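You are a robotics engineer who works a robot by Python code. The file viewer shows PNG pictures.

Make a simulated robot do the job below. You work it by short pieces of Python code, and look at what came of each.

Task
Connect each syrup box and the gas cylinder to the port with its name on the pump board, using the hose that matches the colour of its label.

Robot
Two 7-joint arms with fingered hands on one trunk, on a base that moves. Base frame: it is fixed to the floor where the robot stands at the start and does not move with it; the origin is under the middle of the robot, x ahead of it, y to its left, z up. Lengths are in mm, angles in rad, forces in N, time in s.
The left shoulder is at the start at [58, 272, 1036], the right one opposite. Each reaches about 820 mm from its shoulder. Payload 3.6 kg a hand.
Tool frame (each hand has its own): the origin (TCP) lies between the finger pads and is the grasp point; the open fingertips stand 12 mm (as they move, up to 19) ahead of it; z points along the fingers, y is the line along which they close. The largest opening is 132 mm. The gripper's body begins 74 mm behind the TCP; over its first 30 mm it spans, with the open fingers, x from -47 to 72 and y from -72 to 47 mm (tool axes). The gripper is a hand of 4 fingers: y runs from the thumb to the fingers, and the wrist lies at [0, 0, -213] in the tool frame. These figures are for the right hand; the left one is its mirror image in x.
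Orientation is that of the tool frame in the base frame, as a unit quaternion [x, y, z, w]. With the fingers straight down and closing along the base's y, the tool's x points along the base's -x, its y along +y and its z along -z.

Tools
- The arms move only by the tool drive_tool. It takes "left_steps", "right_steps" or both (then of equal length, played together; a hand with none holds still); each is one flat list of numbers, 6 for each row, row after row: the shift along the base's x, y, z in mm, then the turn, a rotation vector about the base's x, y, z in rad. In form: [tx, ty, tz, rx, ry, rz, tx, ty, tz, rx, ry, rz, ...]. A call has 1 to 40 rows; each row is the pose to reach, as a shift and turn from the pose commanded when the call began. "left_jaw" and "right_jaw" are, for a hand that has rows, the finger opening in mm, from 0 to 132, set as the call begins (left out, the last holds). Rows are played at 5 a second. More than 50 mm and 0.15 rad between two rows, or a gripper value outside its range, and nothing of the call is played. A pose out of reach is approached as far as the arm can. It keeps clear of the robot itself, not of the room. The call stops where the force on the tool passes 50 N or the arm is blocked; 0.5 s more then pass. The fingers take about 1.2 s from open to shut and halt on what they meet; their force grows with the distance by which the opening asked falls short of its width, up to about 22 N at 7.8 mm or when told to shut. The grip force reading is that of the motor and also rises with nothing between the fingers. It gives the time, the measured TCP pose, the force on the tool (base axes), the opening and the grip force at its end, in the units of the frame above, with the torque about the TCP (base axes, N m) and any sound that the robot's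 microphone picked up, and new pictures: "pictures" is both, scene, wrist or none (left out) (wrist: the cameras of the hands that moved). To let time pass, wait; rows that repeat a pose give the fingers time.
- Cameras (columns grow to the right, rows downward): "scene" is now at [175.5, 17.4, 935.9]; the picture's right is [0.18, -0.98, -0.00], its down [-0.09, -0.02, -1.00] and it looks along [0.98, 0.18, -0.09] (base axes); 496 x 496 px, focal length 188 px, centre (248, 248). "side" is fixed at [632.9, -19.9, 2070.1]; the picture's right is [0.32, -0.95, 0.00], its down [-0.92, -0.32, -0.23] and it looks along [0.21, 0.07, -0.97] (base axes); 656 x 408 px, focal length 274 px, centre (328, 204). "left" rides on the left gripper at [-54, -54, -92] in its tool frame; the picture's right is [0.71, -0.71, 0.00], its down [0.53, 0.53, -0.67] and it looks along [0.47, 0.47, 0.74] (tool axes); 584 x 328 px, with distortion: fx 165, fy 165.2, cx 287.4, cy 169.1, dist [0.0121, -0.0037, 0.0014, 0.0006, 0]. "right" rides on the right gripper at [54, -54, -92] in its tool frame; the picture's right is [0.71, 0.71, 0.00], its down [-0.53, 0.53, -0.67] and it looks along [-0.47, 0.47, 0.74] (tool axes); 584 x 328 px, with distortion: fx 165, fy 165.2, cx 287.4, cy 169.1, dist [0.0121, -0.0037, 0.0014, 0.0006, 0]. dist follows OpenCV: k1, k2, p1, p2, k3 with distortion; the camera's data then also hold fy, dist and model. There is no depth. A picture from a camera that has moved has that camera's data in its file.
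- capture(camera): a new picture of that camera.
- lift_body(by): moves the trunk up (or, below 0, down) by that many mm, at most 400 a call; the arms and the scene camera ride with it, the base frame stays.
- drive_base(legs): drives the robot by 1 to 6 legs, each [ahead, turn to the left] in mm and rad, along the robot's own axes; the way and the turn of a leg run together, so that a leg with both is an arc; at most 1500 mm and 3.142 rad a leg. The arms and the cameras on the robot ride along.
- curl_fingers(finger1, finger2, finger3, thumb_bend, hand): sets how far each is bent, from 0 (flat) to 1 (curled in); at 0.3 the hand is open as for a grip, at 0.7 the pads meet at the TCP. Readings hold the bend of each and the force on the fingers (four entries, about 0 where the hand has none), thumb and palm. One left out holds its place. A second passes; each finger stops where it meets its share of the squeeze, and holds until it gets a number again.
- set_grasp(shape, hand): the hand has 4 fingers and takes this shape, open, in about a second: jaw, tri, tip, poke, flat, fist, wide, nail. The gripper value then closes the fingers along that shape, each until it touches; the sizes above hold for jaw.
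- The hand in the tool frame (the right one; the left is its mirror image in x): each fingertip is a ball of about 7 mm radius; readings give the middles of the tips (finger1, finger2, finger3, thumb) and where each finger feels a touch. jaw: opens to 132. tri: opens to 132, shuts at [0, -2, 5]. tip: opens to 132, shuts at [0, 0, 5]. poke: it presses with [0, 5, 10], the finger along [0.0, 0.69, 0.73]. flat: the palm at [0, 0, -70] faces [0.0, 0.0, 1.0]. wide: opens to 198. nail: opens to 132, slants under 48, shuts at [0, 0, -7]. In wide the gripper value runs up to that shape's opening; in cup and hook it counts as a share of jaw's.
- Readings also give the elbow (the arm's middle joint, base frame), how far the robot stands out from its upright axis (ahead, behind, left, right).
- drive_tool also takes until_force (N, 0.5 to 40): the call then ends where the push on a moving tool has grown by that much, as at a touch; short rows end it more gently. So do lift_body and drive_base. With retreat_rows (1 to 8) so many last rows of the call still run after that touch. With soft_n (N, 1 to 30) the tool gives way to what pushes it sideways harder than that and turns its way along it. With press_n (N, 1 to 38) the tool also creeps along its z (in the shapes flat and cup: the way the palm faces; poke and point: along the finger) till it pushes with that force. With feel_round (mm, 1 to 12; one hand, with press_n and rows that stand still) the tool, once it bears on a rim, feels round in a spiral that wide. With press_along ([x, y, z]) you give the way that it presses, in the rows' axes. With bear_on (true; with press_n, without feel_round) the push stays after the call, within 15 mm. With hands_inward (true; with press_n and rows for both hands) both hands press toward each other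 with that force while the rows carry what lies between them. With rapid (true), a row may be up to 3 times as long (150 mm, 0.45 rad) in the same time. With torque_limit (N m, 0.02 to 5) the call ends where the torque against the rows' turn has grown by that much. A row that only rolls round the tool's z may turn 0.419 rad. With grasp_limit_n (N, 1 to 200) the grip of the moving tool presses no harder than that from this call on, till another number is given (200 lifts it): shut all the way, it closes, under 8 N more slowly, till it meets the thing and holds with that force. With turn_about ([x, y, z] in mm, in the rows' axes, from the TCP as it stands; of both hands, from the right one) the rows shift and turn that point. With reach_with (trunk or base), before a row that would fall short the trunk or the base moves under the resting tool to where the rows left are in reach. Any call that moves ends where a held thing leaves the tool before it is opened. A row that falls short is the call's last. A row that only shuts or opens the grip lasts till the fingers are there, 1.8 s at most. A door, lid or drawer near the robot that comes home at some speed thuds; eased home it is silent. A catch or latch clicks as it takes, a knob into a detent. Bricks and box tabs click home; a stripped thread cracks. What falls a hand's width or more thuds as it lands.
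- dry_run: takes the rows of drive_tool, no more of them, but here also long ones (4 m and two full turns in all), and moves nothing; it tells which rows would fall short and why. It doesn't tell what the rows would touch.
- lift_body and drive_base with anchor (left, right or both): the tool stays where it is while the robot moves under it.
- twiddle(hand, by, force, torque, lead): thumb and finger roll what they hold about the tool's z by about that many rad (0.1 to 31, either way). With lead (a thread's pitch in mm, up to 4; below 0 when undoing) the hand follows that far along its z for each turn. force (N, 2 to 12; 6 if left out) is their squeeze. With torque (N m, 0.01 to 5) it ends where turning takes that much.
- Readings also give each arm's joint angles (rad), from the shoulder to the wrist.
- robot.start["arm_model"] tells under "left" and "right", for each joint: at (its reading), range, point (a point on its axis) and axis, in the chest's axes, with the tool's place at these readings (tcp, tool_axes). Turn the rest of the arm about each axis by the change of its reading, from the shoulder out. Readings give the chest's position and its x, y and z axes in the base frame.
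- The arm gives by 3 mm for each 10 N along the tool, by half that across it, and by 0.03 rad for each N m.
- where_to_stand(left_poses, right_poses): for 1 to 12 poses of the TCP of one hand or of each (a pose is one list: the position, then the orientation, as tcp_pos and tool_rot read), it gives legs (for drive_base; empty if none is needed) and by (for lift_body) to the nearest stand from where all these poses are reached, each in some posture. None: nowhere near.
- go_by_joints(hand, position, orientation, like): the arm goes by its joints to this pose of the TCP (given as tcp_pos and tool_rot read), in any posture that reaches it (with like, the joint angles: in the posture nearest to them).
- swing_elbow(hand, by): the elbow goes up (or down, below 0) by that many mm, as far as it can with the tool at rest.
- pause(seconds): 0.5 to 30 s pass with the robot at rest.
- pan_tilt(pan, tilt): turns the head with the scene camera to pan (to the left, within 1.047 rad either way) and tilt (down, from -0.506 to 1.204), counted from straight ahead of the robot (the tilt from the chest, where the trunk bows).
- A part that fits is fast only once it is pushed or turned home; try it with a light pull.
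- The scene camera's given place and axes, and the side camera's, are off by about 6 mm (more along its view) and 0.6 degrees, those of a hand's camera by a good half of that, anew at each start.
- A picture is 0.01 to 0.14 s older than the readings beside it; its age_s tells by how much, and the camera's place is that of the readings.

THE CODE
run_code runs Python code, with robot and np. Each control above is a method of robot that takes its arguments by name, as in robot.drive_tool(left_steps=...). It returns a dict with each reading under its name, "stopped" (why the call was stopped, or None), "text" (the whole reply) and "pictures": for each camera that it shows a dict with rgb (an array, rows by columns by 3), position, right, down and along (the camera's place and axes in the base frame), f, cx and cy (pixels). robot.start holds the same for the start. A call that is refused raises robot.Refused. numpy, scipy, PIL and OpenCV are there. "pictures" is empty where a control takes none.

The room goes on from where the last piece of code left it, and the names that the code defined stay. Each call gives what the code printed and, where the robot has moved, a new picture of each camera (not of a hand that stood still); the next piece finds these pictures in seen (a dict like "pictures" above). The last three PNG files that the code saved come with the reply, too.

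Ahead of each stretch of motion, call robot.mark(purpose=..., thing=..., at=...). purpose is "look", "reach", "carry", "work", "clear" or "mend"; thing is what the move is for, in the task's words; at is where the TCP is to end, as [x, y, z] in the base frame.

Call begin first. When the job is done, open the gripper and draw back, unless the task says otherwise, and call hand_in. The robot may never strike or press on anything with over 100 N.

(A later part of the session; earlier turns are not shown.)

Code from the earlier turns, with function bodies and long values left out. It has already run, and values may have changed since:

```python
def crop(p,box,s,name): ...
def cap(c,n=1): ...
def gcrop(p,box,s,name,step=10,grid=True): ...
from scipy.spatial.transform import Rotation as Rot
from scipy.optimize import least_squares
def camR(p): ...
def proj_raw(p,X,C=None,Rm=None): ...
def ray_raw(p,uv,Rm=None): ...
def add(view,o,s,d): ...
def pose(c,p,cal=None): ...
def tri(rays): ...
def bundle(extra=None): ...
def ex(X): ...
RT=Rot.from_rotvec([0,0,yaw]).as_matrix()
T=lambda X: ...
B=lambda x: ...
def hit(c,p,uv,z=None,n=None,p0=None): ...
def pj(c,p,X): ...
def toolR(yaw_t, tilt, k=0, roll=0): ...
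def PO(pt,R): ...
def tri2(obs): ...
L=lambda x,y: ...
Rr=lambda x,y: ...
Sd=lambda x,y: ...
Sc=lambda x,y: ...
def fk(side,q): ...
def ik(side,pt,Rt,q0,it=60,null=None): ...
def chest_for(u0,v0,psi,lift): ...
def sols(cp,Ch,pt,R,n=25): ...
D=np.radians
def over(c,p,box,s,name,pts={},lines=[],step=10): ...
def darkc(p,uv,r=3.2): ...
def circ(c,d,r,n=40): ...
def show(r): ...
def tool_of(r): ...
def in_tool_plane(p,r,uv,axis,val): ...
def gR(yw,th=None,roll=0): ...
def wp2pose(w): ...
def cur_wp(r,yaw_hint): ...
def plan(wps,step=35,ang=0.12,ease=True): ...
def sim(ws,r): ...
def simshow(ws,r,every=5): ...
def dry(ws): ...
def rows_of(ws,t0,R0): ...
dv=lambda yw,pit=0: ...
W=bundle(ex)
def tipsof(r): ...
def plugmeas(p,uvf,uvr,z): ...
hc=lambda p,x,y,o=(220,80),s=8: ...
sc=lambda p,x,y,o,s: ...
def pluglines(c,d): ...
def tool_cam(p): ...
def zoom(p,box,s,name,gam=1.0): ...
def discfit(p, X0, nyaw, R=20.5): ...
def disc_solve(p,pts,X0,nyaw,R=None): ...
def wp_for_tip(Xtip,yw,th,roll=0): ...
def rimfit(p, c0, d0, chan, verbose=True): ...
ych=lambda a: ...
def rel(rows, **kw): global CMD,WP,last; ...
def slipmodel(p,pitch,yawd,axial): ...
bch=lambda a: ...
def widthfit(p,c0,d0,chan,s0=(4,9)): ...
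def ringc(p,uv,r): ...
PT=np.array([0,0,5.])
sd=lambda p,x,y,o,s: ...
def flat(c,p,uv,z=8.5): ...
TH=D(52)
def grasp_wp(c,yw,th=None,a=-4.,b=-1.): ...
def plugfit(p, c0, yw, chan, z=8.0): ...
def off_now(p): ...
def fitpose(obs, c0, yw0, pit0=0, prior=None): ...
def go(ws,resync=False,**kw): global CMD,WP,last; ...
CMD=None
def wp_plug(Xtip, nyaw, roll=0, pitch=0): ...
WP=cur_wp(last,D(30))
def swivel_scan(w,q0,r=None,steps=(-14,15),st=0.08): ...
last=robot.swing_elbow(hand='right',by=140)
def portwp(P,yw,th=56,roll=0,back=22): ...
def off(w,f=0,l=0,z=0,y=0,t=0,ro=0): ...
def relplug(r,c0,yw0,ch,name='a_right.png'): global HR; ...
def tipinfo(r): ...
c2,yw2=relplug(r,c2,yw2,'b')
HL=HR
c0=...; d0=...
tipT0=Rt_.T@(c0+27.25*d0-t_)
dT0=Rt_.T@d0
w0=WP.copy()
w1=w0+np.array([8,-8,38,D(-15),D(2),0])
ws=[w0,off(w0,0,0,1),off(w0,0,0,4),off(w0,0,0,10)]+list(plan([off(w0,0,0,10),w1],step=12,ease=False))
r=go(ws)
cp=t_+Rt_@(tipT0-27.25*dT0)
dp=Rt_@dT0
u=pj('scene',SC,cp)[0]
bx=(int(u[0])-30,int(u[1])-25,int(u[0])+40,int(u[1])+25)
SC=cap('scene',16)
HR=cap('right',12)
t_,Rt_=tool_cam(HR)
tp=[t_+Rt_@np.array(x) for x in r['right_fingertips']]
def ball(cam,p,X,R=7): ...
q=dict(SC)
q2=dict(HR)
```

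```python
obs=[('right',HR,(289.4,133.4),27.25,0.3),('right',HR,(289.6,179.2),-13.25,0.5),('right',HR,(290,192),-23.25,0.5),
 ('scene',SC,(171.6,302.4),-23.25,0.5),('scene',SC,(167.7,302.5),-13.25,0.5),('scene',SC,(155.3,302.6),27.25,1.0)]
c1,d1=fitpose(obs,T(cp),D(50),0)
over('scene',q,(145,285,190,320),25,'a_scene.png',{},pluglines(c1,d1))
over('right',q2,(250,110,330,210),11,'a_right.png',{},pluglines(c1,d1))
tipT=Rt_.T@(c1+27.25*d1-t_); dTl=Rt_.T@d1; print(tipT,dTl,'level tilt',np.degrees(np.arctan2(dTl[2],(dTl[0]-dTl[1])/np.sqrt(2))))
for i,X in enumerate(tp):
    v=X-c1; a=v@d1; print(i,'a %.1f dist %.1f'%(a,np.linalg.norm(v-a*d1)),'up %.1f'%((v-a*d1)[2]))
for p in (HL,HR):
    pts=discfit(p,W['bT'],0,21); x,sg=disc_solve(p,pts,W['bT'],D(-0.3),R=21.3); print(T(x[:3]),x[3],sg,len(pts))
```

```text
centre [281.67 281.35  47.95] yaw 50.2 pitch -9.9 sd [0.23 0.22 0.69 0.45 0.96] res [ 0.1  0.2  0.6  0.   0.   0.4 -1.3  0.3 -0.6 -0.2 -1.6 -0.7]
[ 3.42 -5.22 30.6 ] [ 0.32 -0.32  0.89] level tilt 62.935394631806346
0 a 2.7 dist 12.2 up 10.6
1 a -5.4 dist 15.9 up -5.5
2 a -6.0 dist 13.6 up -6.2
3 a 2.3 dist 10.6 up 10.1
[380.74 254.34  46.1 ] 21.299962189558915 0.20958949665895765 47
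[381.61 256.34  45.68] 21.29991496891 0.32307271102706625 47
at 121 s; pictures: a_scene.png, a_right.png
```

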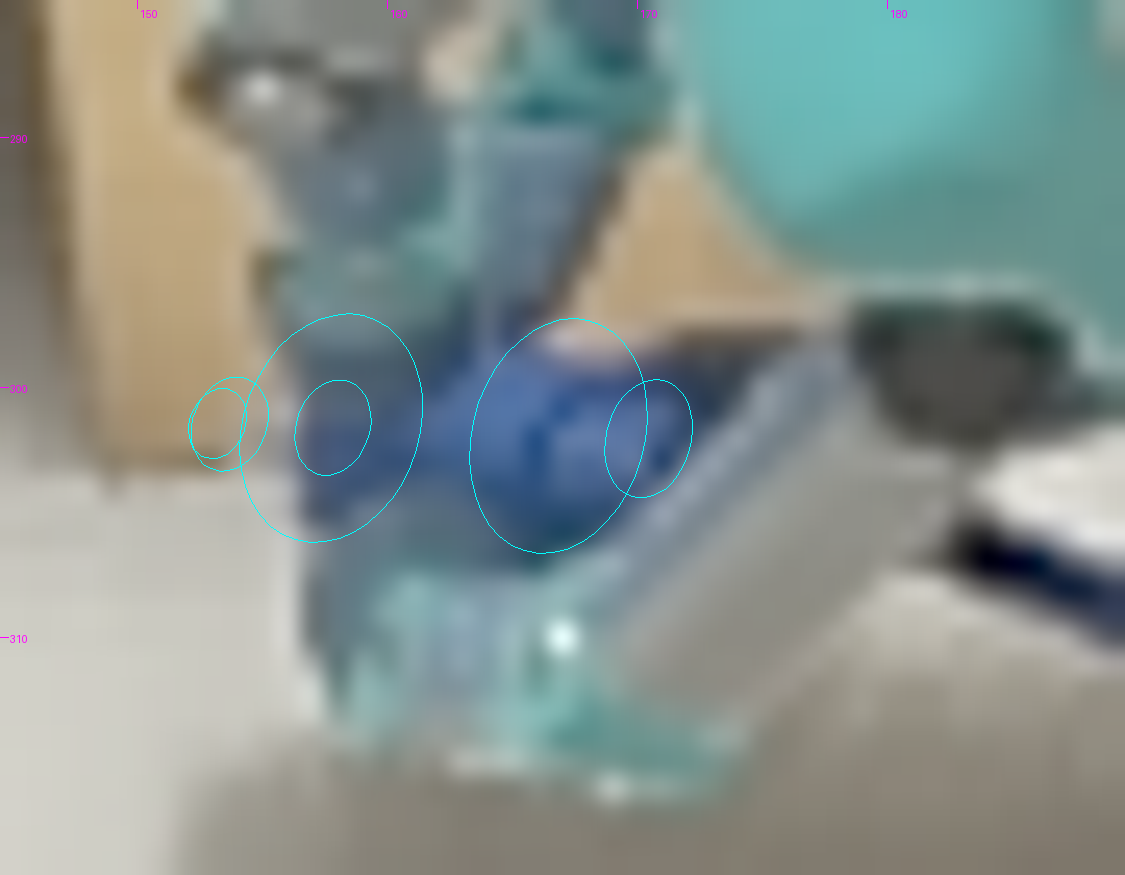

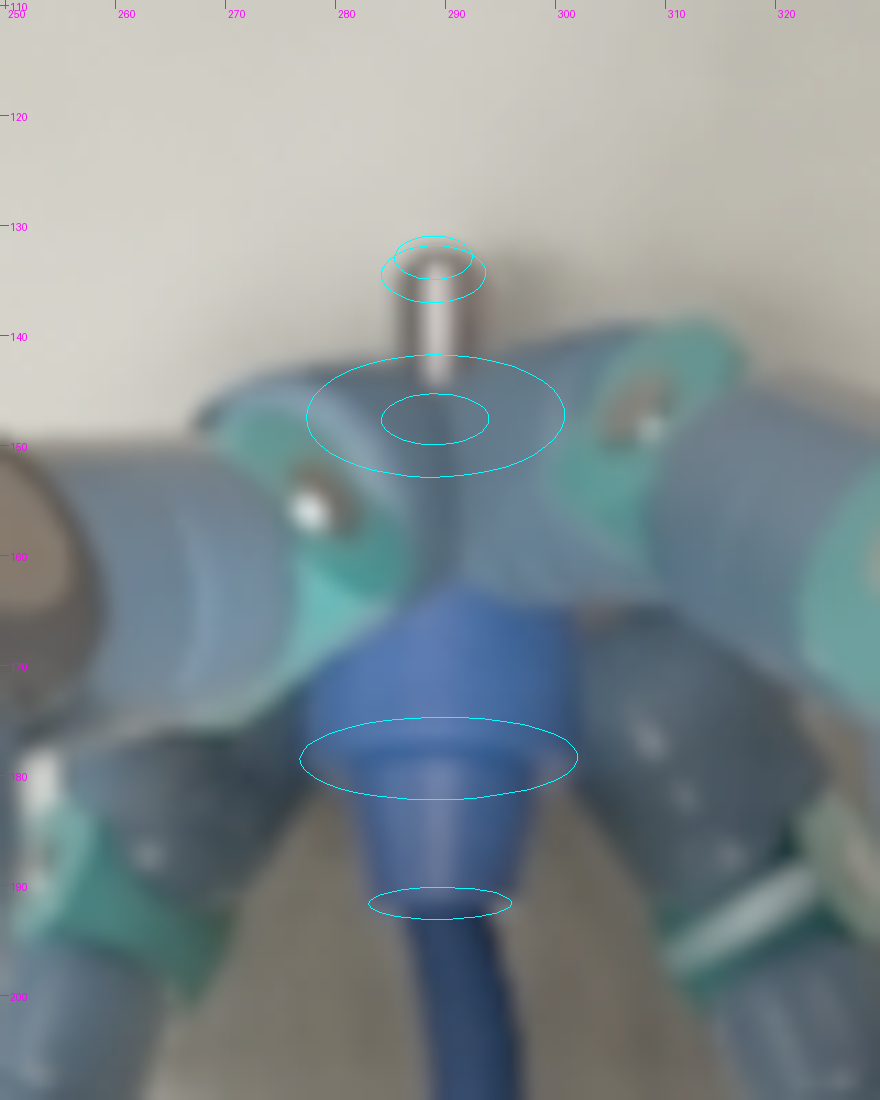

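```python
HOLE=B([381.2,255.2,46.0]); n=dv(D(-0.3))
a_=D(59.5); dTl=np.array([np.cos(a_)/np.sqrt(2),-np.cos(a_)/np.sqrt(2),np.sin(a_)]); tipT=np.array([3.7,-5.3,30.5])
OFF=RT@off_now(HR); print(OFF); OFF=np.zeros(3)
wpre=wp_plug(HOLE-n*9+np.array([0,0,3.]),D(-0.3)); print(wpre)
wmid=(WP+wpre)/2+np.array([-8,0,4,0,0,0])
ws=plan([WP,wmid,wpre],step=30,ang=0.1)
o_=simshow(ws,last,1); dry(ws)
```

```text
[ 0.72 -1.27  0.09]
[346.99 254.25  56.46  -0.01   1.04   0.  ]
0 [286. 280.  55.] [ 1.07  0.97 -1.33  1.94 -2.76  0.77  0.42] err0.000 elbow [ 142. -128.  261.] wrist [170. 150. 186.]
1 [290. 277.  56.] [ 1.05  0.94 -1.3   1.95 -2.82  0.88  0.5 ] err0.000 elbow [ 141. -123.  251.] wrist [161. 158. 185.]
2 [295. 274.  58.] [ 1.03  0.91 -1.27  1.96 -2.86  0.99  0.56] err0.004 elbow [ 140. -116.  241.] wrist [153. 167. 184.]
3 [300. 271.  59.] [ 1.05  0.88 -1.29  1.95 -2.86  1.09  0.65] err0.050 elbow [ 143. -106.  241.] wrist [148. 177. 183.]
4 [306. 268.  59.] [ 1.19  0.87 -1.46  1.93 -2.86  1.16  0.86] err0.062 elbow [156. -87. 270.] wrist [144. 189. 181.]
5 [313. 265.  59.] [ 1.33  0.83 -1.63  1.91 -2.86  1.22  1.05] err0.029 elbow [165. -62. 299.] wrist [143. 201. 179.]
6 [321. 263.  59.] [ 1.34  0.79 -1.64  1.86 -2.86  1.3   1.1 ] err0.001 elbow [166. -48. 297.] wrist [144. 214. 176.]
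7 [329. 260.  58.] [ 1.34  0.74 -1.63  1.81 -2.84  1.37  1.14] err0.000 elbow [166. -35. 292.] wrist [147. 228. 173.]
8 [339. 257.  58.] [ 1.33  0.7  -1.61  1.75 -2.82  1.44  1.16] err0.000 elbow [165. -22. 286.] wrist [153. 243. 170.]
9 [344. 255.  57.] [ 1.33  0.67 -1.6   1.7  -2.81  1.47  1.18] err0.000 elbow [165. -14. 283.] wrist [157. 251. 168.]
10 [347. 254.  56.] [ 1.33  0.66 -1.6   1.68 -2.8   1.48  1.18] err0.000 elbow [164. -11. 281.] wrist [159. 255. 167.]
right hand would fall short: row 4, 5, 6, 7, 8, 9, 10, 11 (row 4: joint 5 at its end (1 is at the shoulder); short by 5.0 mm and 0.087 rad; another posture of the arm reaches the last pose; with reach_with the robot looks for a place from which the rows are in reach)
right fingertips at the last pose, as now bent (base frame): [[714.0, 321.0, 863.0], [709.0, 309.0, 846.0], [699.0, 336.0, 846.0], [711.0, 330.0, 862.0]]
at 121 s; pictures: scene, side
```

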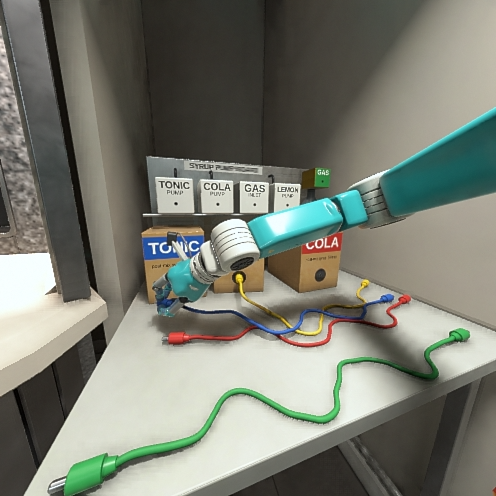

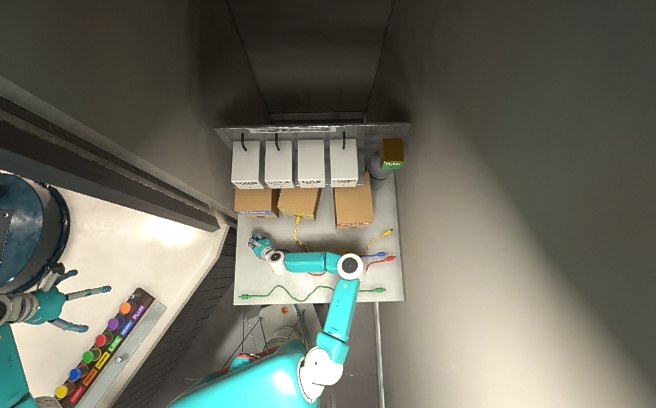

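```python
q0=np.array(last['right_joint angles'])
for yw_,th_ in ((50,53),(50,45),(35,53),(35,45),(20,55),(20,48),(0,59.5)):
    f=(50-yw_)/50; w=WP*(1-f)+wpre*f; w[3]=D(yw_); w[4]=D(th_)
    s_=swivel_scan(w,q0,steps=(-14,6),st=0.06)
    print(yw_,th_,' '.join('%d:%.2f'%(el[2],q[4]) for i,q,el in s_[::2]))
```

```text
50 53 437:-3.38 418:-3.28 398:-3.18 375:-3.07 350:-2.98 323:-2.89 295:-2.81 248:-2.71 213:-2.67 178:-2.64
50 45 455:-3.18 441:-3.04 425:-2.90 406:-2.78 383:-2.67 356:-2.59 326:-2.52 277:-2.47 240:-2.45 203:-2.46
35 53 447:-3.06 428:-3.01 404:-2.96 377:-2.91 346:-2.88 313:-2.85 279:-2.83 224:-2.83 186:-2.83 148:-2.85
35 45 464:-2.90 449:-2.80 429:-2.72 404:-2.66 375:-2.61 343:-2.59 308:-2.58 252:-2.59 213:-2.61 174:-2.66
20 55 442:-2.76 423:-2.76 397:-2.77 366:-2.78 332:-2.81 295:-2.84 258:-2.88 199:-2.95 161:-3.01 124:-3.08
20 48 459:-2.64 442:-2.60 417:-2.59 388:-2.59 355:-2.61 319:-2.64 281:-2.67 223:-2.75 184:-2.82 146:-2.90
0 59.5 419:-2.38 398:-2.46 371:-2.55 339:-2.64 304:-2.74 268:-2.84 231:-2.95 175:-3.12 141:-3.25 110:-3.37
at 121 s; pictures: none, as the robot has not moved
```

```python
def chest(r): return Rot.from_matrix(np.array(r['chest axes']).T).as_matrix(),np.array(r['chest position'])
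def q2wp(q,r=None,hint=0):
    r=last if r is None else r
    Ch,cp=chest(r); p,Rm,pts,_=fk('right',q); R=Rot.from_matrix(Ch@Rm); t=Ch@p+cp
    s=least_squares(lambda a:(gR(a[0],a[1],a[2])*R.inv()).as_rotvec(),[hint,TH,0])
    return np.r_[T(t+R.apply(PT)),s.x],T(Ch@pts[3]+cp),T(Ch@pts[5]+cp)
def jpath(q0,q1,N=8,hint=0):
    for f in np.linspace(0,1,N+1):
        w,el,wr=q2wp(q0*(1-f)+q1*f,hint=hint); hint=w[3]; print('%.2f'%f,w[:3].round(),np.degrees(w[3:]).round(),'elbow',el.round(),'wrist',wr.round())
wpre=wp_plug(HOLE-n*14+np.array([0,0,4.]),D(-0.3))
s_=swivel_scan(wpre,q0,steps=(-14,6),st=0.06)
q1=min(s_,key=lambda a:abs(a[2][2]-365))[1]; print(q1)
jpath(q0,q1,hint=0.8)
```

```text
[ 1.7   0.55 -2.09  1.69 -2.54  1.31  1.56]
0.00 [283. 283.  55.] [50. 53.  0.] elbow [ 143. -128.  264.] wrist [171. 150. 186.]
0.12 [280. 289.  39.] [44. 49.  2.] elbow [ 152. -105.  272.] wrist [166. 169. 181.]
0.25 [279. 292.  26.] [38. 46.  3.] elbow [159. -82. 282.] wrist [161. 187. 177.]
0.38 [281. 291.  17.] [32. 44.  3.] elbow [164. -60. 294.] wrist [157. 203. 173.]
0.50 [287. 287.  12.] [25. 44.  2.] elbow [168. -37. 307.] wrist [153. 217. 170.]
0.62 [296. 281.  13.] [19. 45.  1.] elbow [169. -14. 322.] wrist [150. 230. 167.]
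0.75 [309. 273.  21.] [12. 48. -1.] elbow [169.   8. 338.] wrist [150. 240. 166.]
0.88 [324. 264.  35.] [ 6. 53. -1.] elbow [166.  29. 354.] wrist [151. 248. 166.]
1.00 [342. 254.  57.] [-0. 59.  0.] elbow [160.  50. 372.] wrist [154. 255. 168.]
at 121 s; pictures: none, as the robot has not moved
```

```python
wpre=wp_plug(HOLE-n*9+np.array([0,0,3.]),D(-0.3))
wa=np.array([303,270,62,D(32),D(47),0]); wb=np.array([327,257,62,D(6),D(49),0])
ws=plan([WP,wa,wb],step=30,ang=0.12)
o_=sim(ws,last); assert max(x[1] for x in o_)<2e-3 and min(x[0][4] for x in o_)>-2.85, [x[0][4] for x in o_]
r=go(ws); tipinfo(r)
assert not r['stopped']
last=robot.swing_elbow(hand='right',by=float(360-T(last['right_elbow'])[2])); show(last)
ws=plan([WP,wpre],step=10,ang=0.08)
r=go(ws); tipinfo(r)
def aim(P0,nyaw,R=21.3,box=(255,85,325,205),s=9):
    global HR,t_,Rt_
    HR=cap('right',8); t_,Rt_=tool_cam(HR)
    q2=dict(HR); q2['rgb']=(255*(HR['rgb']/255.)**0.6).astype(np.uint8)
    cp=t_+Rt_@(tipT-27.25*dTl); dp=Rt_@dTl
    over('right',q2,box,s,'a_right.png',{'h':P0},pluglines(cp,dp)+[circ(P0,dv(nyaw),R),circ(P0,dv(nyaw),5.25)])
    gcrop(q2,box,s,'a_right2.png',5); print('off',off_now(HR) if CMD else None)
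aim(HOLE,D(-0.3))
```

```text
stopped None | t 123.4
 tcp(T) [324.09 257.    63.9 ] F(T) [-0.41  0.05 -0.1 ] tq(T) [0.01 0.01 0.02] elbow(T) [156. -45. 241.]
 q [ 1.14  0.7  -1.25  1.77 -2.75  1.49  0.83] w 13.7 gf 8.5 jaw bend [0.71, 0.62, 0.63, 0.68] ff [0.1, 7.9, 7.0, 0.0, 0.0, 0.0]
 tips [[5.3, 0.7, 3.7], [0.1, 19.4, 4.1], [-19.7, 1.1, 3.8], [-0.3, -5.7, 3.7]]
 >> right_touch: [-, [-1.2, 17.1, 4.3], [-16.1, 1.8, 4.3], -]
 >> right joints allow a turn about the tool's z of: [2.269, -4.712]
 pinch [327.87 257.37  60.64] ypr deg [ 5.92 49.35 -0.38]
 tips x',y',z [[3.3, 4.2, 3.7], [-13.6, 13.8, 4.1], [-14.7, -13.2, 3.8], [3.8, -4.2, 3.7]] lower dist 27.0
stopped None | t 125.3
 tcp(T) [324.14 257.41  63.4 ] F(T) [-0.83 -0.22 -0.7 ] tq(T) [-0.02 -0.    0.03] elbow(T) [170.  -6. 358.]
 q [ 1.58  0.71 -1.84  1.77 -2.5   1.25  1.25] w 14.6 gf 8.6 jaw bend [0.71, 0.63, 0.62, 0.68] ff [0.1, 8.9, 7.9, 0.0, 0.0, 0.1]
 tips [[5.3, 0.7, 3.7], [0.1, 19.4, 4.1], [-20.1, 0.4, 5.2], [0.6, -4.9, 2.7]]
 >> right_touch: [-, [-1.5, 17.1, 2.7], [-16.3, 2.6, 3.5], -]
stopped None | t 127.3
 tcp(T) [343.33 256.24  56.9 ] F(T) [-0.96 -0.28 -0.4 ] tq(T) [0.   0.01 0.02] elbow(T) [168.  19. 333.]
 q [ 1.53  0.61 -1.87  1.67 -2.66  1.4   1.39] w 14.6 gf 8.0 jaw bend [0.71, 0.62, 0.63, 0.68] ff [0.0, 8.2, 7.9, 0.0, 0.0, 0.0]
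 tips [[5.3, 0.7, 3.7], [0.1, 19.4, 4.1], [-19.8, 0.6, 4.5], [0.6, -4.9, 2.7]]
 >> right_touch: [-, [-1.5, 17.0, 2.8], [-15.7, 2.3, 3.6], -]
 >> right joints allow a turn about the tool's z of: [1.92, -4.887]
 pinch [347.64 256.21  54.36] ypr deg [-0.21 59.47 -0.33]
 tips x',y',z [[3.3, 4.2, 3.7], [-13.6, 13.8, 4.1], [-14.4, -13.6, 4.5], [3.9, -3.0, 2.7]] lower dist 27.4
off [ 0.7  -1.52  0.74]
at 133 s; pictures: scene, right, side, a_right.png, a_right2.png
```

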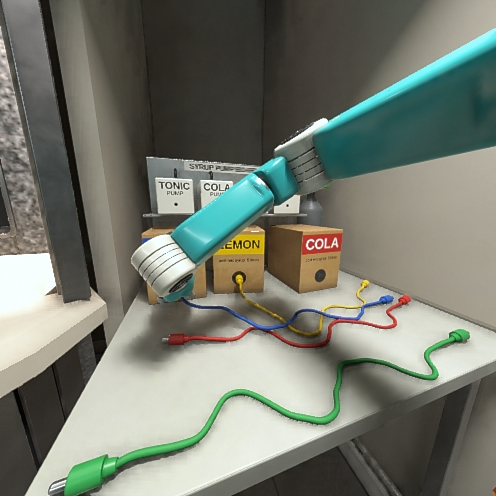

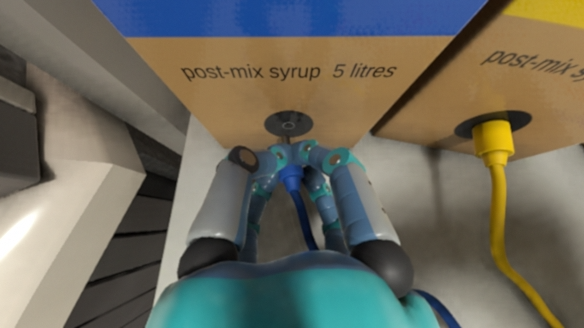

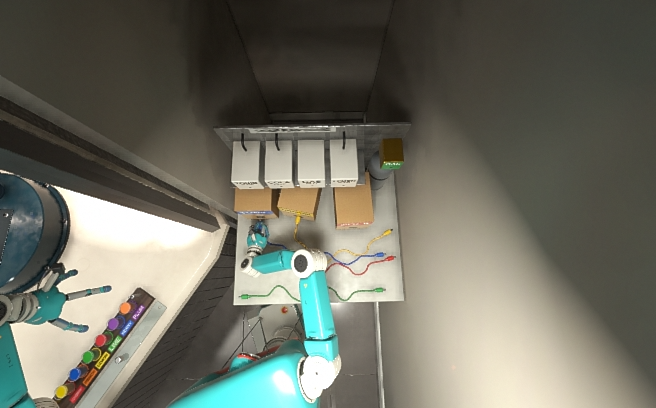

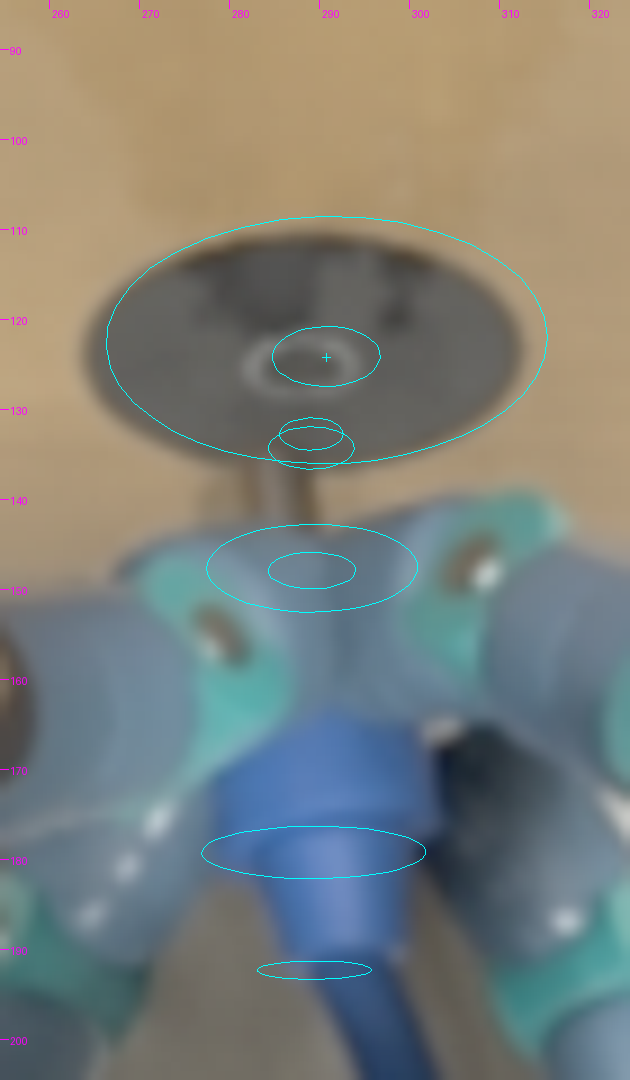

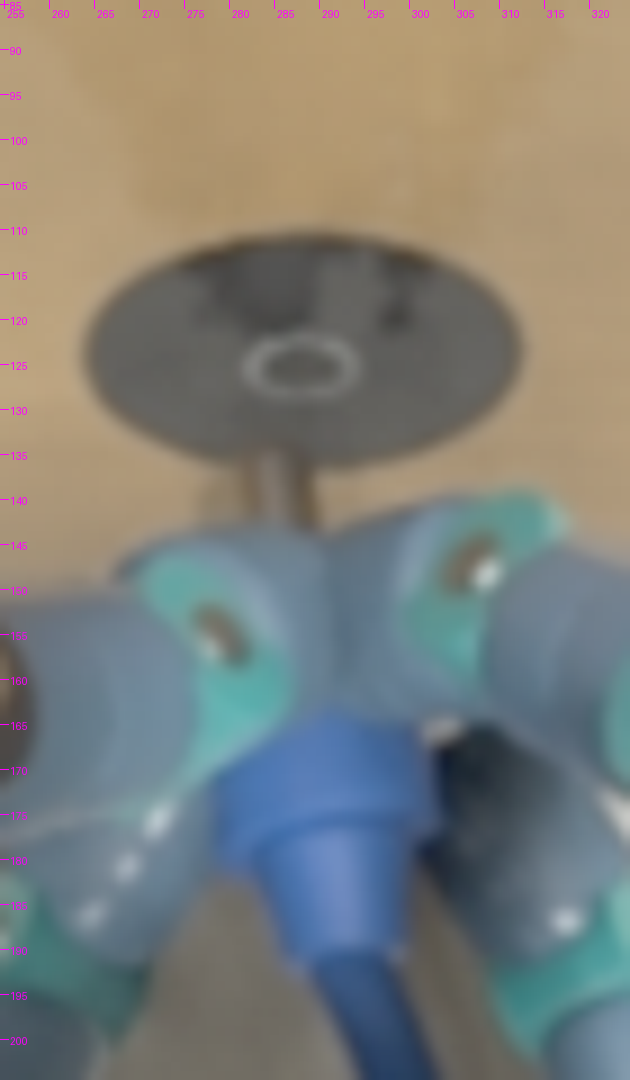

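```python
def heldfit(p,r,tip,rear,relief,lev0,lev_sd=3,h0=4.5,h_sd=1.5):
    global tipT,dTl
    t_,Rt_=tool_cam(p); tp=np.array(r['right_fingertips']); mid=t_+Rt_@((tp[1]+tp[2])/2)
    def pri(x):
        d=dv(x[3],x[4]); c=B(x[:3]); v=c-mid; v=v-(v@d)*d; up=np.cross(Rt_@np.array([1,1,0])/np.sqrt(2),d); up*=np.sign(up[2])
        dl=Rt_.T@d; lev=np.degrees(np.arctan2(dl[2],(dl[0]-dl[1])/np.sqrt(2)))
        return [(v@up-h0)/h_sd,(lev-lev0)/lev_sd]
    d0=Rt_@dTl; c0=T(t_+Rt_@(tipT-27.25*dTl)); dt=d0@RT
    c,d=fitpose([('right',p,tip,27.25,0.4),('right',p,rear,-13.25,0.5),('right',p,relief,-23.25,0.6)],c0,np.arctan2(dt[1],dt[0]),np.arcsin(dt[2]),prior=pri)
    tipT=Rt_.T@(c+27.25*d-t_); dTl=Rt_.T@d
    print(' tipT',tipT,'level',np.degrees(np.arctan2(dTl[2],(dTl[0]-dTl[1])/np.sqrt(2))),'pinch a',(mid-c)@d,'tip(T)',T(c+27.25*d)); return c,d
c1,d1=heldfit(HR,r,(285.3,135.7),(290.8,179.3),(292.7,190.8),65)
pts=discfit(HR,HOLE,0,21); pts=pts[(pts[:,1]<133)|(abs(pts[:,0]-286)>10)]
x,sg=disc_solve(HR,pts,HOLE,D(-0.3),R=21.3); print(T(x[:3]),sg,len(pts))
print('hole px hit z',T(hit('right',HR,(288,125.2),z=HOLE[2])), T(hit('right',HR,(288,125.2),n=n,p0=x[:3])))
q2=dict(HR); q2['rgb']=(255*(HR['rgb']/255.)**0.6).astype(np.uint8)
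over('right',q2,(255,100,325,200),11,'a_right.png',{'h':x[:3]},pluglines(c1,d1)+[circ(x[:3],n,21.3),circ(x[:3],n,5.25)])
```

```text
centre [344.74 257.52  47.24] yaw 6.3 pitch -6.9 sd [0.48 0.23 1.37 0.58 1.41] res [-0.1 -0.1  0.3 -0.8 -0.2  1.  -0.4  0.5]
 tipT [-1.53 -5.34 32.78] level 66.51581741235626 pinch a -5.8847045296937575 tip(T) [371.63 260.47  43.95]
[380.49 257.47  44.93] 0.45983175693754574 41
hole px hit z [380.74 258.05  46.  ] [380.49 258.05  46.4 ]
at 133 s; pictures: a_right.png
```

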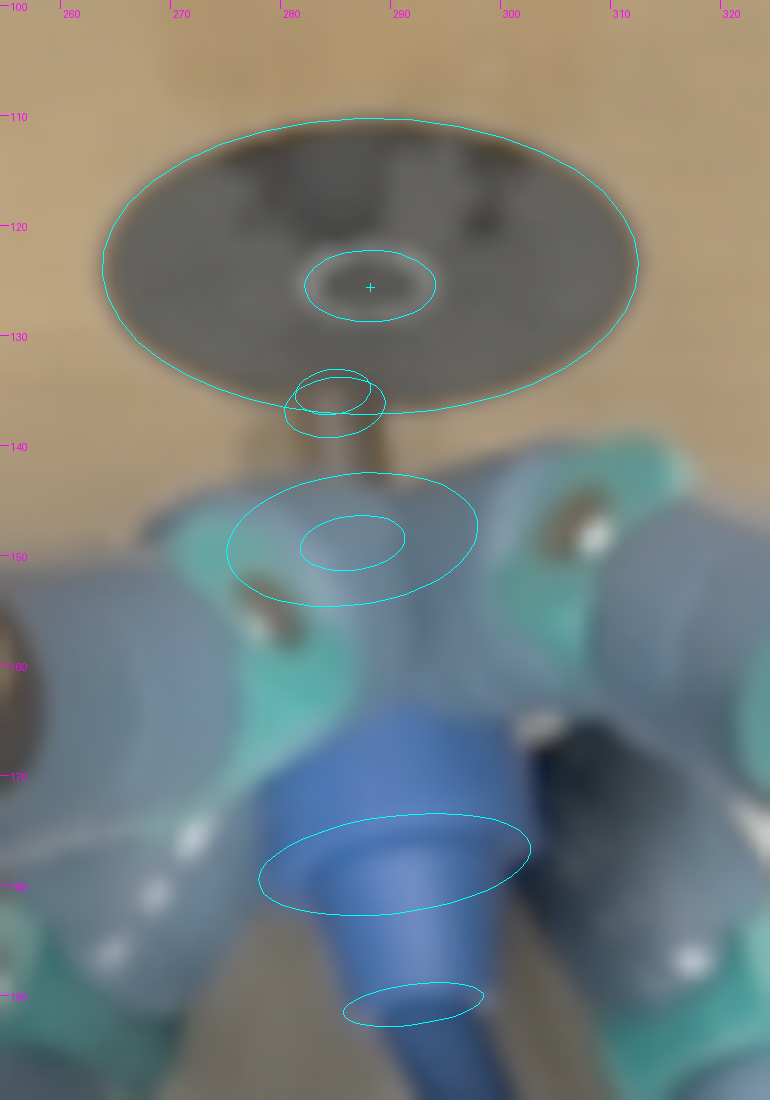

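```python
c1,d1=heldfit(HR,r,(285.3,135.7),(290.8,179.3),(292.7,190.8),64,lev_sd=0.5)
HOLE=B([380.6,257.9,46.0]); OFF=CMD[0]-tool_cam(HR)[0]
def wp_tip(X,nyaw,th,roll=0):
    # hand at tilt th, yawed so that the held plug points along nyaw, its tip at X
    f=lambda a:[np.arctan2(*((gR(a[0],th,roll).apply(dTl))@RT)[[1,0]])-nyaw]
    yw=least_squares(f,[nyaw]).x[0]; return wp_for_tip(X,yw,th,roll)
up=np.array([0,0,1.])
wA=wp_tip(HOLE-n*4+up*1.0,D(-1),D(62)); print(wA,np.degrees(wA[3:]))
robot.mark(purpose='work',thing='blue hose plug into the TONIC box port',at=[float(x) for x in wp2pose(wp_tip(HOLE+n*14,D(-1),D(62)))[0]])
r=go(plan([WP,wA],step=4,ang=0.05,ease=False))
ws=[wp_tip(HOLE+n*s_+up*z_,D(-1),D(62)) for s_,z_ in((-2,1),(0,1),(1.5,1),(3,0.5),(5,0),(7,-0.5),(9,-0.8),(11,-0.8))]
r=go(ws,until_force=5); tipinfo(r)
def look(box=(255,100,325,200),s=11,nf=1,pts={},lines=[]):
    global HR
    HR=cap('right',nf); q2=dict(HR); q2['rgb']=(255*(HR['rgb']/255.)**0.6).astype(np.uint8)
    over('right',q2,box,s,'a_right.png',pts,lines,5)
look()
```

```text
centre [345.05 257.49  45.94] yaw 6.4 pitch -4.7 sd [0.43 0.23 1.08 0.58 0.47] res [-0.1 -0.8  0.3 -0.3 -0.2  1.3 -1.3  0.5]
 tipT [-1.54 -5.37 33.25] level 64.23763720090218 pinch a -6.45143148299697 tip(T) [372.05 260.5   43.73]
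[350.67 255.02  58.61  -0.13   1.08   0.  ] [-7.59 62.    0.  ]
stopped None | t 135.2
 tcp(T) [345.53 257.56  59.4 ] F(T) [ 0.4  -0.36  0.1 ] tq(T) [ 0.01 -0.01  0.06] elbow(T) [164.  39. 319.]
 q [ 1.52  0.54 -1.85  1.58 -2.62  1.51  1.42] w 14.0 gf 8.8 jaw bend [0.71, 0.63, 0.62, 0.68] ff [0.1, 8.6, 8.2, 0.0, 0.0, 0.0]
 tips [[5.3, 0.7, 3.7], [0.1, 19.4, 4.1], [-19.5, 0.0, 4.7], [0.6, -4.9, 2.7]]
 >> right_touch: [-, [-2.0, 16.4, 2.8], [-16.0, 1.4, 5.3], -]
 >> right joints allow a turn about the tool's z of: [1.745, -4.887]
 pinch [349.92 256.98  57.08] ypr deg [-7.47 62.29 -0.09]
stopped stopped in row 5 (right hand): the force on the tool changed by as much as was asked; the commanded pose now lies on the row's line, as far along as the tool got | t 137.3
 tcp(T) [350.25 256.76  60.2 ] F(T) [-2.02  0.01  0.1 ] tq(T) [-0.    0.02  0.01] elbow(T) [164.  40. 323.]
 q [ 1.52  0.54 -1.84  1.57 -2.62  1.5   1.42] w 14.4 gf 11.8 jaw bend [0.71, 0.63, 0.63, 0.68] ff [0.0, 11.6, 10.9, 0.1, 0.0, 0.0]
 tips [[6.4, -0.3, 3.2], [-0.7, 18.7, 3.8], [-19.2, 0.5, 3.7], [-0.5, -5.0, 2.8]]
 >> right_touch: [-, [-1.8, 16.8, 2.7], [-16.4, 2.2, 5.2], -]
 >> right joints allow a turn about the tool's z of: [1.745, -4.887]
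 >> stopped in row 5 (right hand): the force on the tool changed by as much as was asked; the commanded pose now lies on the row's line, as far along as the tool got
 pinch [354.64 256.19  57.87] ypr deg [-7.44 62.21 -0.05]
 tips x',y',z [[4.7, 4.3, 3.2], [-13.7, 12.7, 3.8], [-13.9, -13.2, 3.7], [3.2, -3.9, 2.8]] lower dist 26.0
at 137 s; pictures: scene, right, side, a_right.png
```

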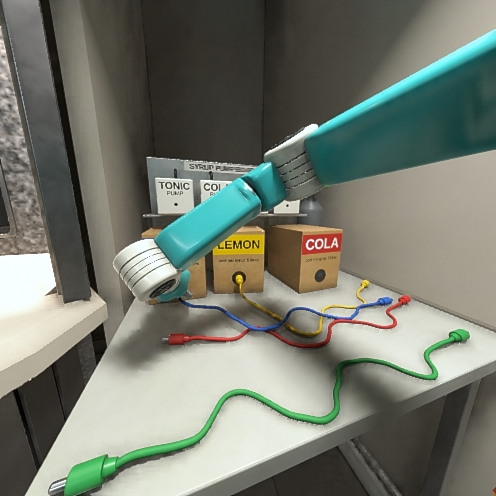

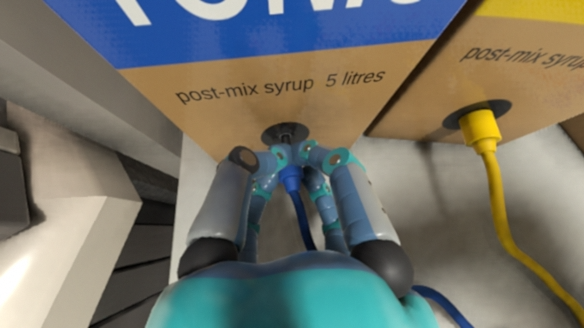

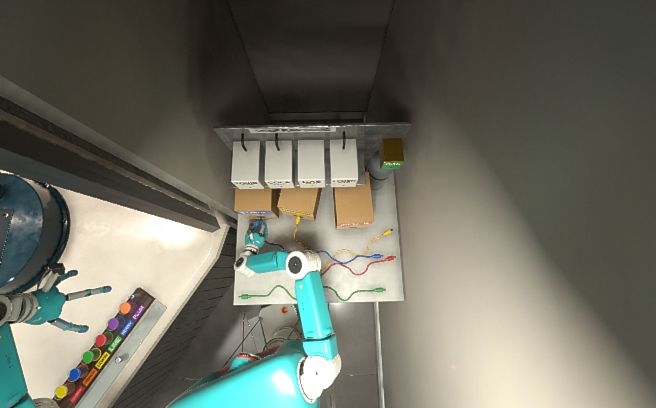

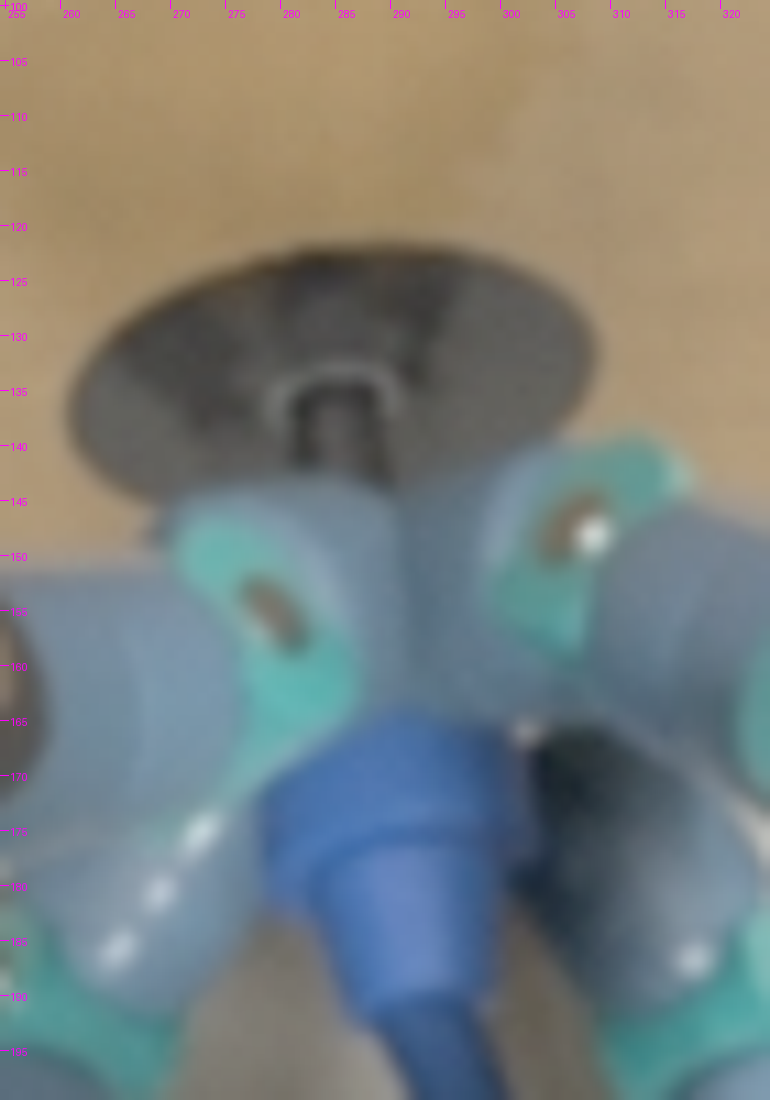

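```python
t_,Rt_=tool_cam(HR)
H0=hit('right',HR,(285,135.4),z=HOLE[2]); print(T(H0))
pts=discfit(HR,H0,0,21); pts=pts[(pts[:,1]<138.5)|((pts[:,0]<267)&(pts[:,1]<144))]
x,sg=disc_solve(HR,pts,H0,D(-0.3),R=21.3); print(T(x[:3]),sg,len(pts),pj('right',HR,x[:3]))
c1,d1=heldfit(HR,r,(285.0,136.2),(290.8,180),(292.7,191.2),67,lev_sd=2)
q2=dict(HR); q2['rgb']=(255*(HR['rgb']/255.)**0.5).astype(np.uint8)
over('right',q2,(255,115,325,200),13,'a_right.png',{'h':x[:3]},pluglines(c1,d1)+[circ(x[:3],n,21.3),circ(x[:3],n,5.25)])
gcrop(q2,(270,125,300,150),32,'a_right2.png',5)
print(WP,T(t_+Rt_@PT))
```

```text
[381.48 256.13  46.  ]
[379.52 256.05  46.58] 0.4147124476824583 31 [[285.35 136.95]]
 centre [351.75 256.73  51.28] yaw -0.7 pitch -5.0 sd [0.52 0.24 1.3  0.57 1.24] res [-0.1  0.1  0.2 -1.2 -0.2  1.2 -0.3  0.1]
 tipT [-1.8  -5.42 32.09] level 67.20036138750541 pinch a -5.567289577621692 tip(T) [378.89 256.42  48.91]
[354.64 256.19  57.87  -0.13   1.09  -0.  ] [353.29 254.62  59.29]
at 137 s; pictures: a_right.png, a_right2.png
```

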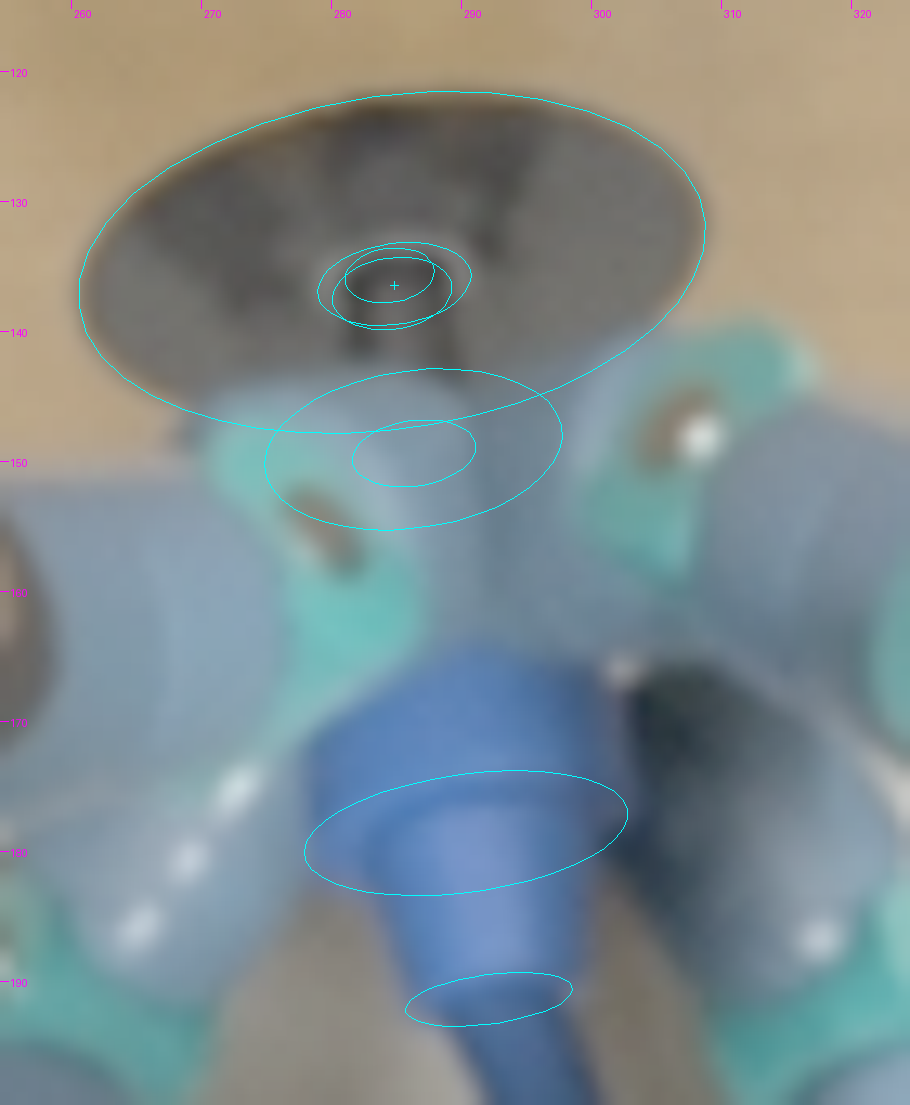

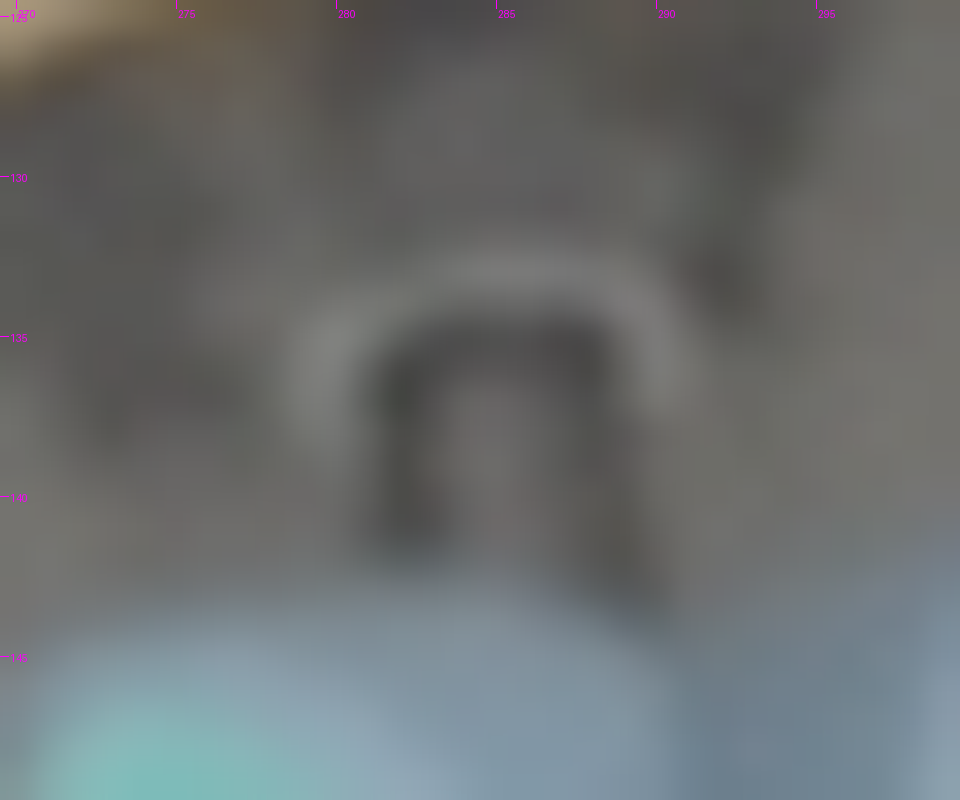

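```python
r=rel([[0,0,-1.5],[0,0,-3],[0,0,-4],[0,0,-4.5],[0,0,-4.5],[0,0,-4.5]],press_n=6,press_along=[float(v) for v in n]); tipinfo(r)
look()
```

```text
stopped None | t 139.2
 tcp(T) [349.69 256.12  55.4 ] F(T) [-6.99 -0.71  2.3 ] tq(T) [-0.03  0.02  0.07] elbow(T) [162.  39. 318.]
 q [ 1.51  0.54 -1.85  1.55 -2.62  1.49  1.42] w 14.5 gf 11.9 jaw bend [0.71, 0.63, 0.63, 0.68] ff [0.0, 12.0, 11.0, 0.0, 0.0, 0.0]
 tips [[6.4, -0.3, 3.2], [-0.7, 18.7, 3.8], [-19.2, 0.5, 3.7], [-0.5, -5.0, 2.8]]
 >> right_mean force: [-5.37, -2.81, 1.65]
 >> right_touch: [-, [-1.7, 15.4, 3.3], [-15.8, 1.6, 4.4], -]
 >> right joints allow a turn about the tool's z of: [1.745, -4.887]
 pinch [354.08 255.54  53.07] ypr [-7.44 62.21 -0.05]
 tips x',y',z [[4.7, 4.3, 3.2], [-13.7, 12.7, 3.8], [-13.9, -13.2, 3.7], [3.2, -3.9, 2.8]] lower dist 26.0
at 139 s; pictures: scene, right, side, a_right.png
```

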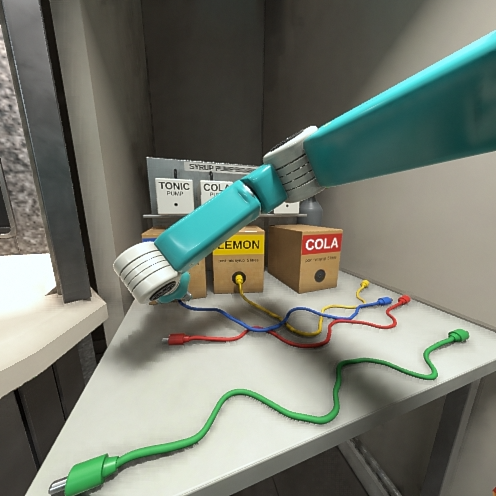

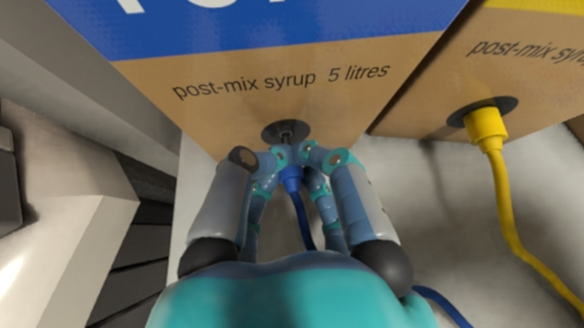

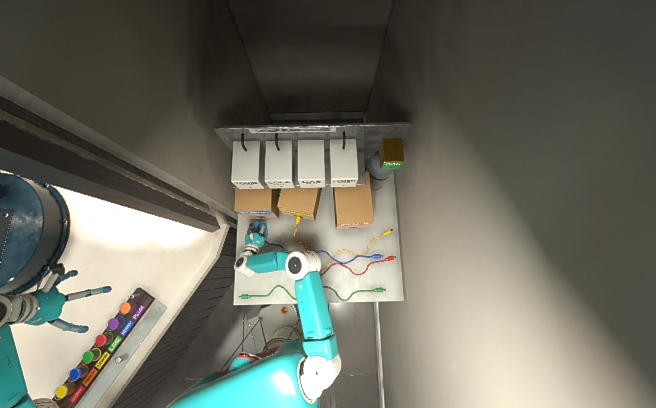

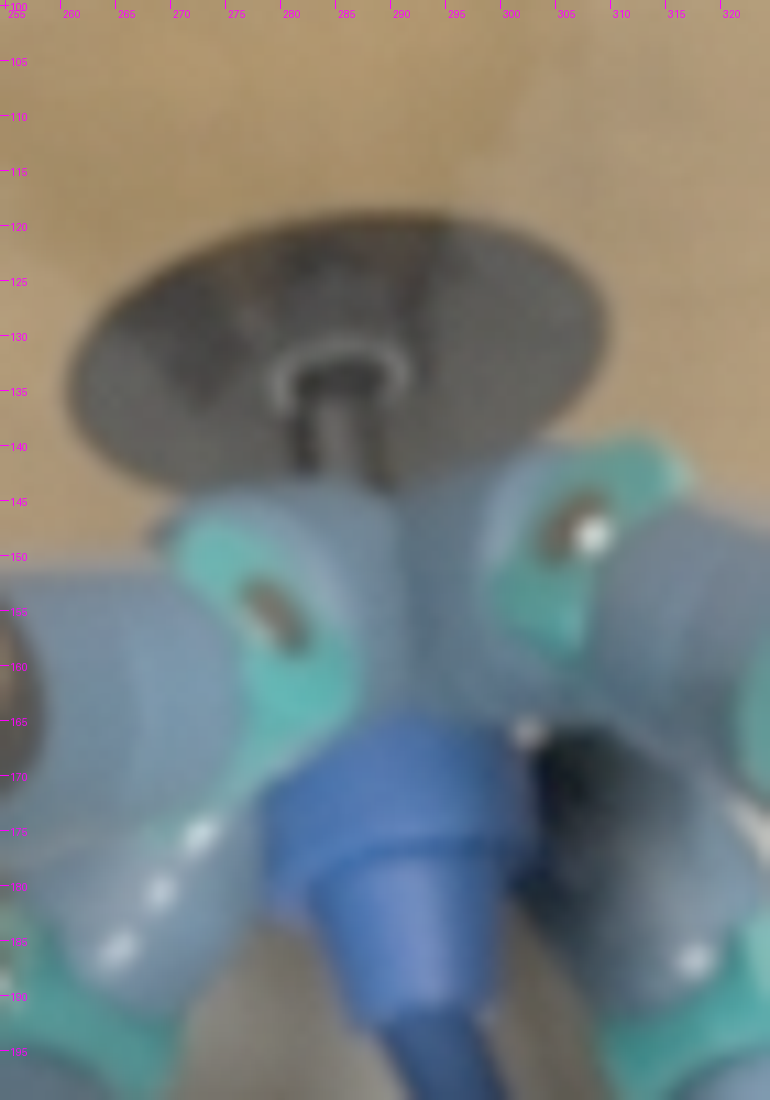

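```python
def tiprows(specs,nyaw=0.0):
    # specs: (forward, left, up, nose-up deg, yaw-left deg) of the pin tip; returns rows for rel()
    t,Rt=tool_of(last); v=(Rt@tipT)@RT; f_=np.array([np.cos(nyaw),np.sin(nyaw),0]); l_=np.array([-f_[1],f_[0],0]); out=[]
    for s_ in specs:
        s_=list(s_)+[0]*(5-len(s_)); R=Rot.from_rotvec([0,0,D(s_[4])])*Rot.from_rotvec(-l_*D(s_[3]))
        out.append(np.r_[s_[0]*f_+s_[1]*l_+[0,0,s_[2]]+v-R.apply(v),R.as_rotvec()])
    return out
r=rel(tiprows([(-1.5,0,1,1.5),(-1.5,0,2.2,3.5),(-1.5,0,3.2,5),(-1.5,0,3.9,5),(-1.5,0,4.6,5),(-1.5,0,5.3,5),(-1.5,0,6,5),(-1.5,0,6.5,5),(-1.5,0,6.5,5),(-1.5,0,6.5,5)]),press_n=3.5,press_along=[float(v) for v in n]); tipinfo(r)
look()
```

```text
stopped None | t 141.7
 tcp(T) [349.54 256.28  59.6 ] F(T) [-2.8  -0.35 -0.7 ] tq(T) [-0.01  0.06  0.06] elbow(T) [159.  44. 310.]
 q [ 1.5   0.51 -1.88  1.55 -2.69  1.55  1.47] w 14.5 gf 11.9 jaw bend [0.71, 0.63, 0.63, 0.68] ff [0.0, 11.6, 11.5, 0.0, 0.0, 0.0]
 tips [[6.4, -0.3, 3.2], [-0.7, 18.7, 3.8], [-19.2, 0.5, 3.7], [-0.5, -5.0, 2.8]]
 >> right_mean force: [-3.02, -1.69, -0.95]
 >> right_touch: [-, [-1.7, 16.2, 3.1], [-16.3, 1.7, 3.4], -]
 >> right joints allow a turn about the tool's z of: [1.571, -4.887]
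 pinch [354.1  255.66  57.65] ypr [-7.82 67.06  0.3 ]
 tips x',y',z [[4.7, 4.3, 3.2], [-13.7, 12.7, 3.8], [-13.9, -13.2, 3.7], [3.2, -3.9, 2.8]] lower dist 26.0
at 142 s; pictures: scene, right, side, a_right.png
```

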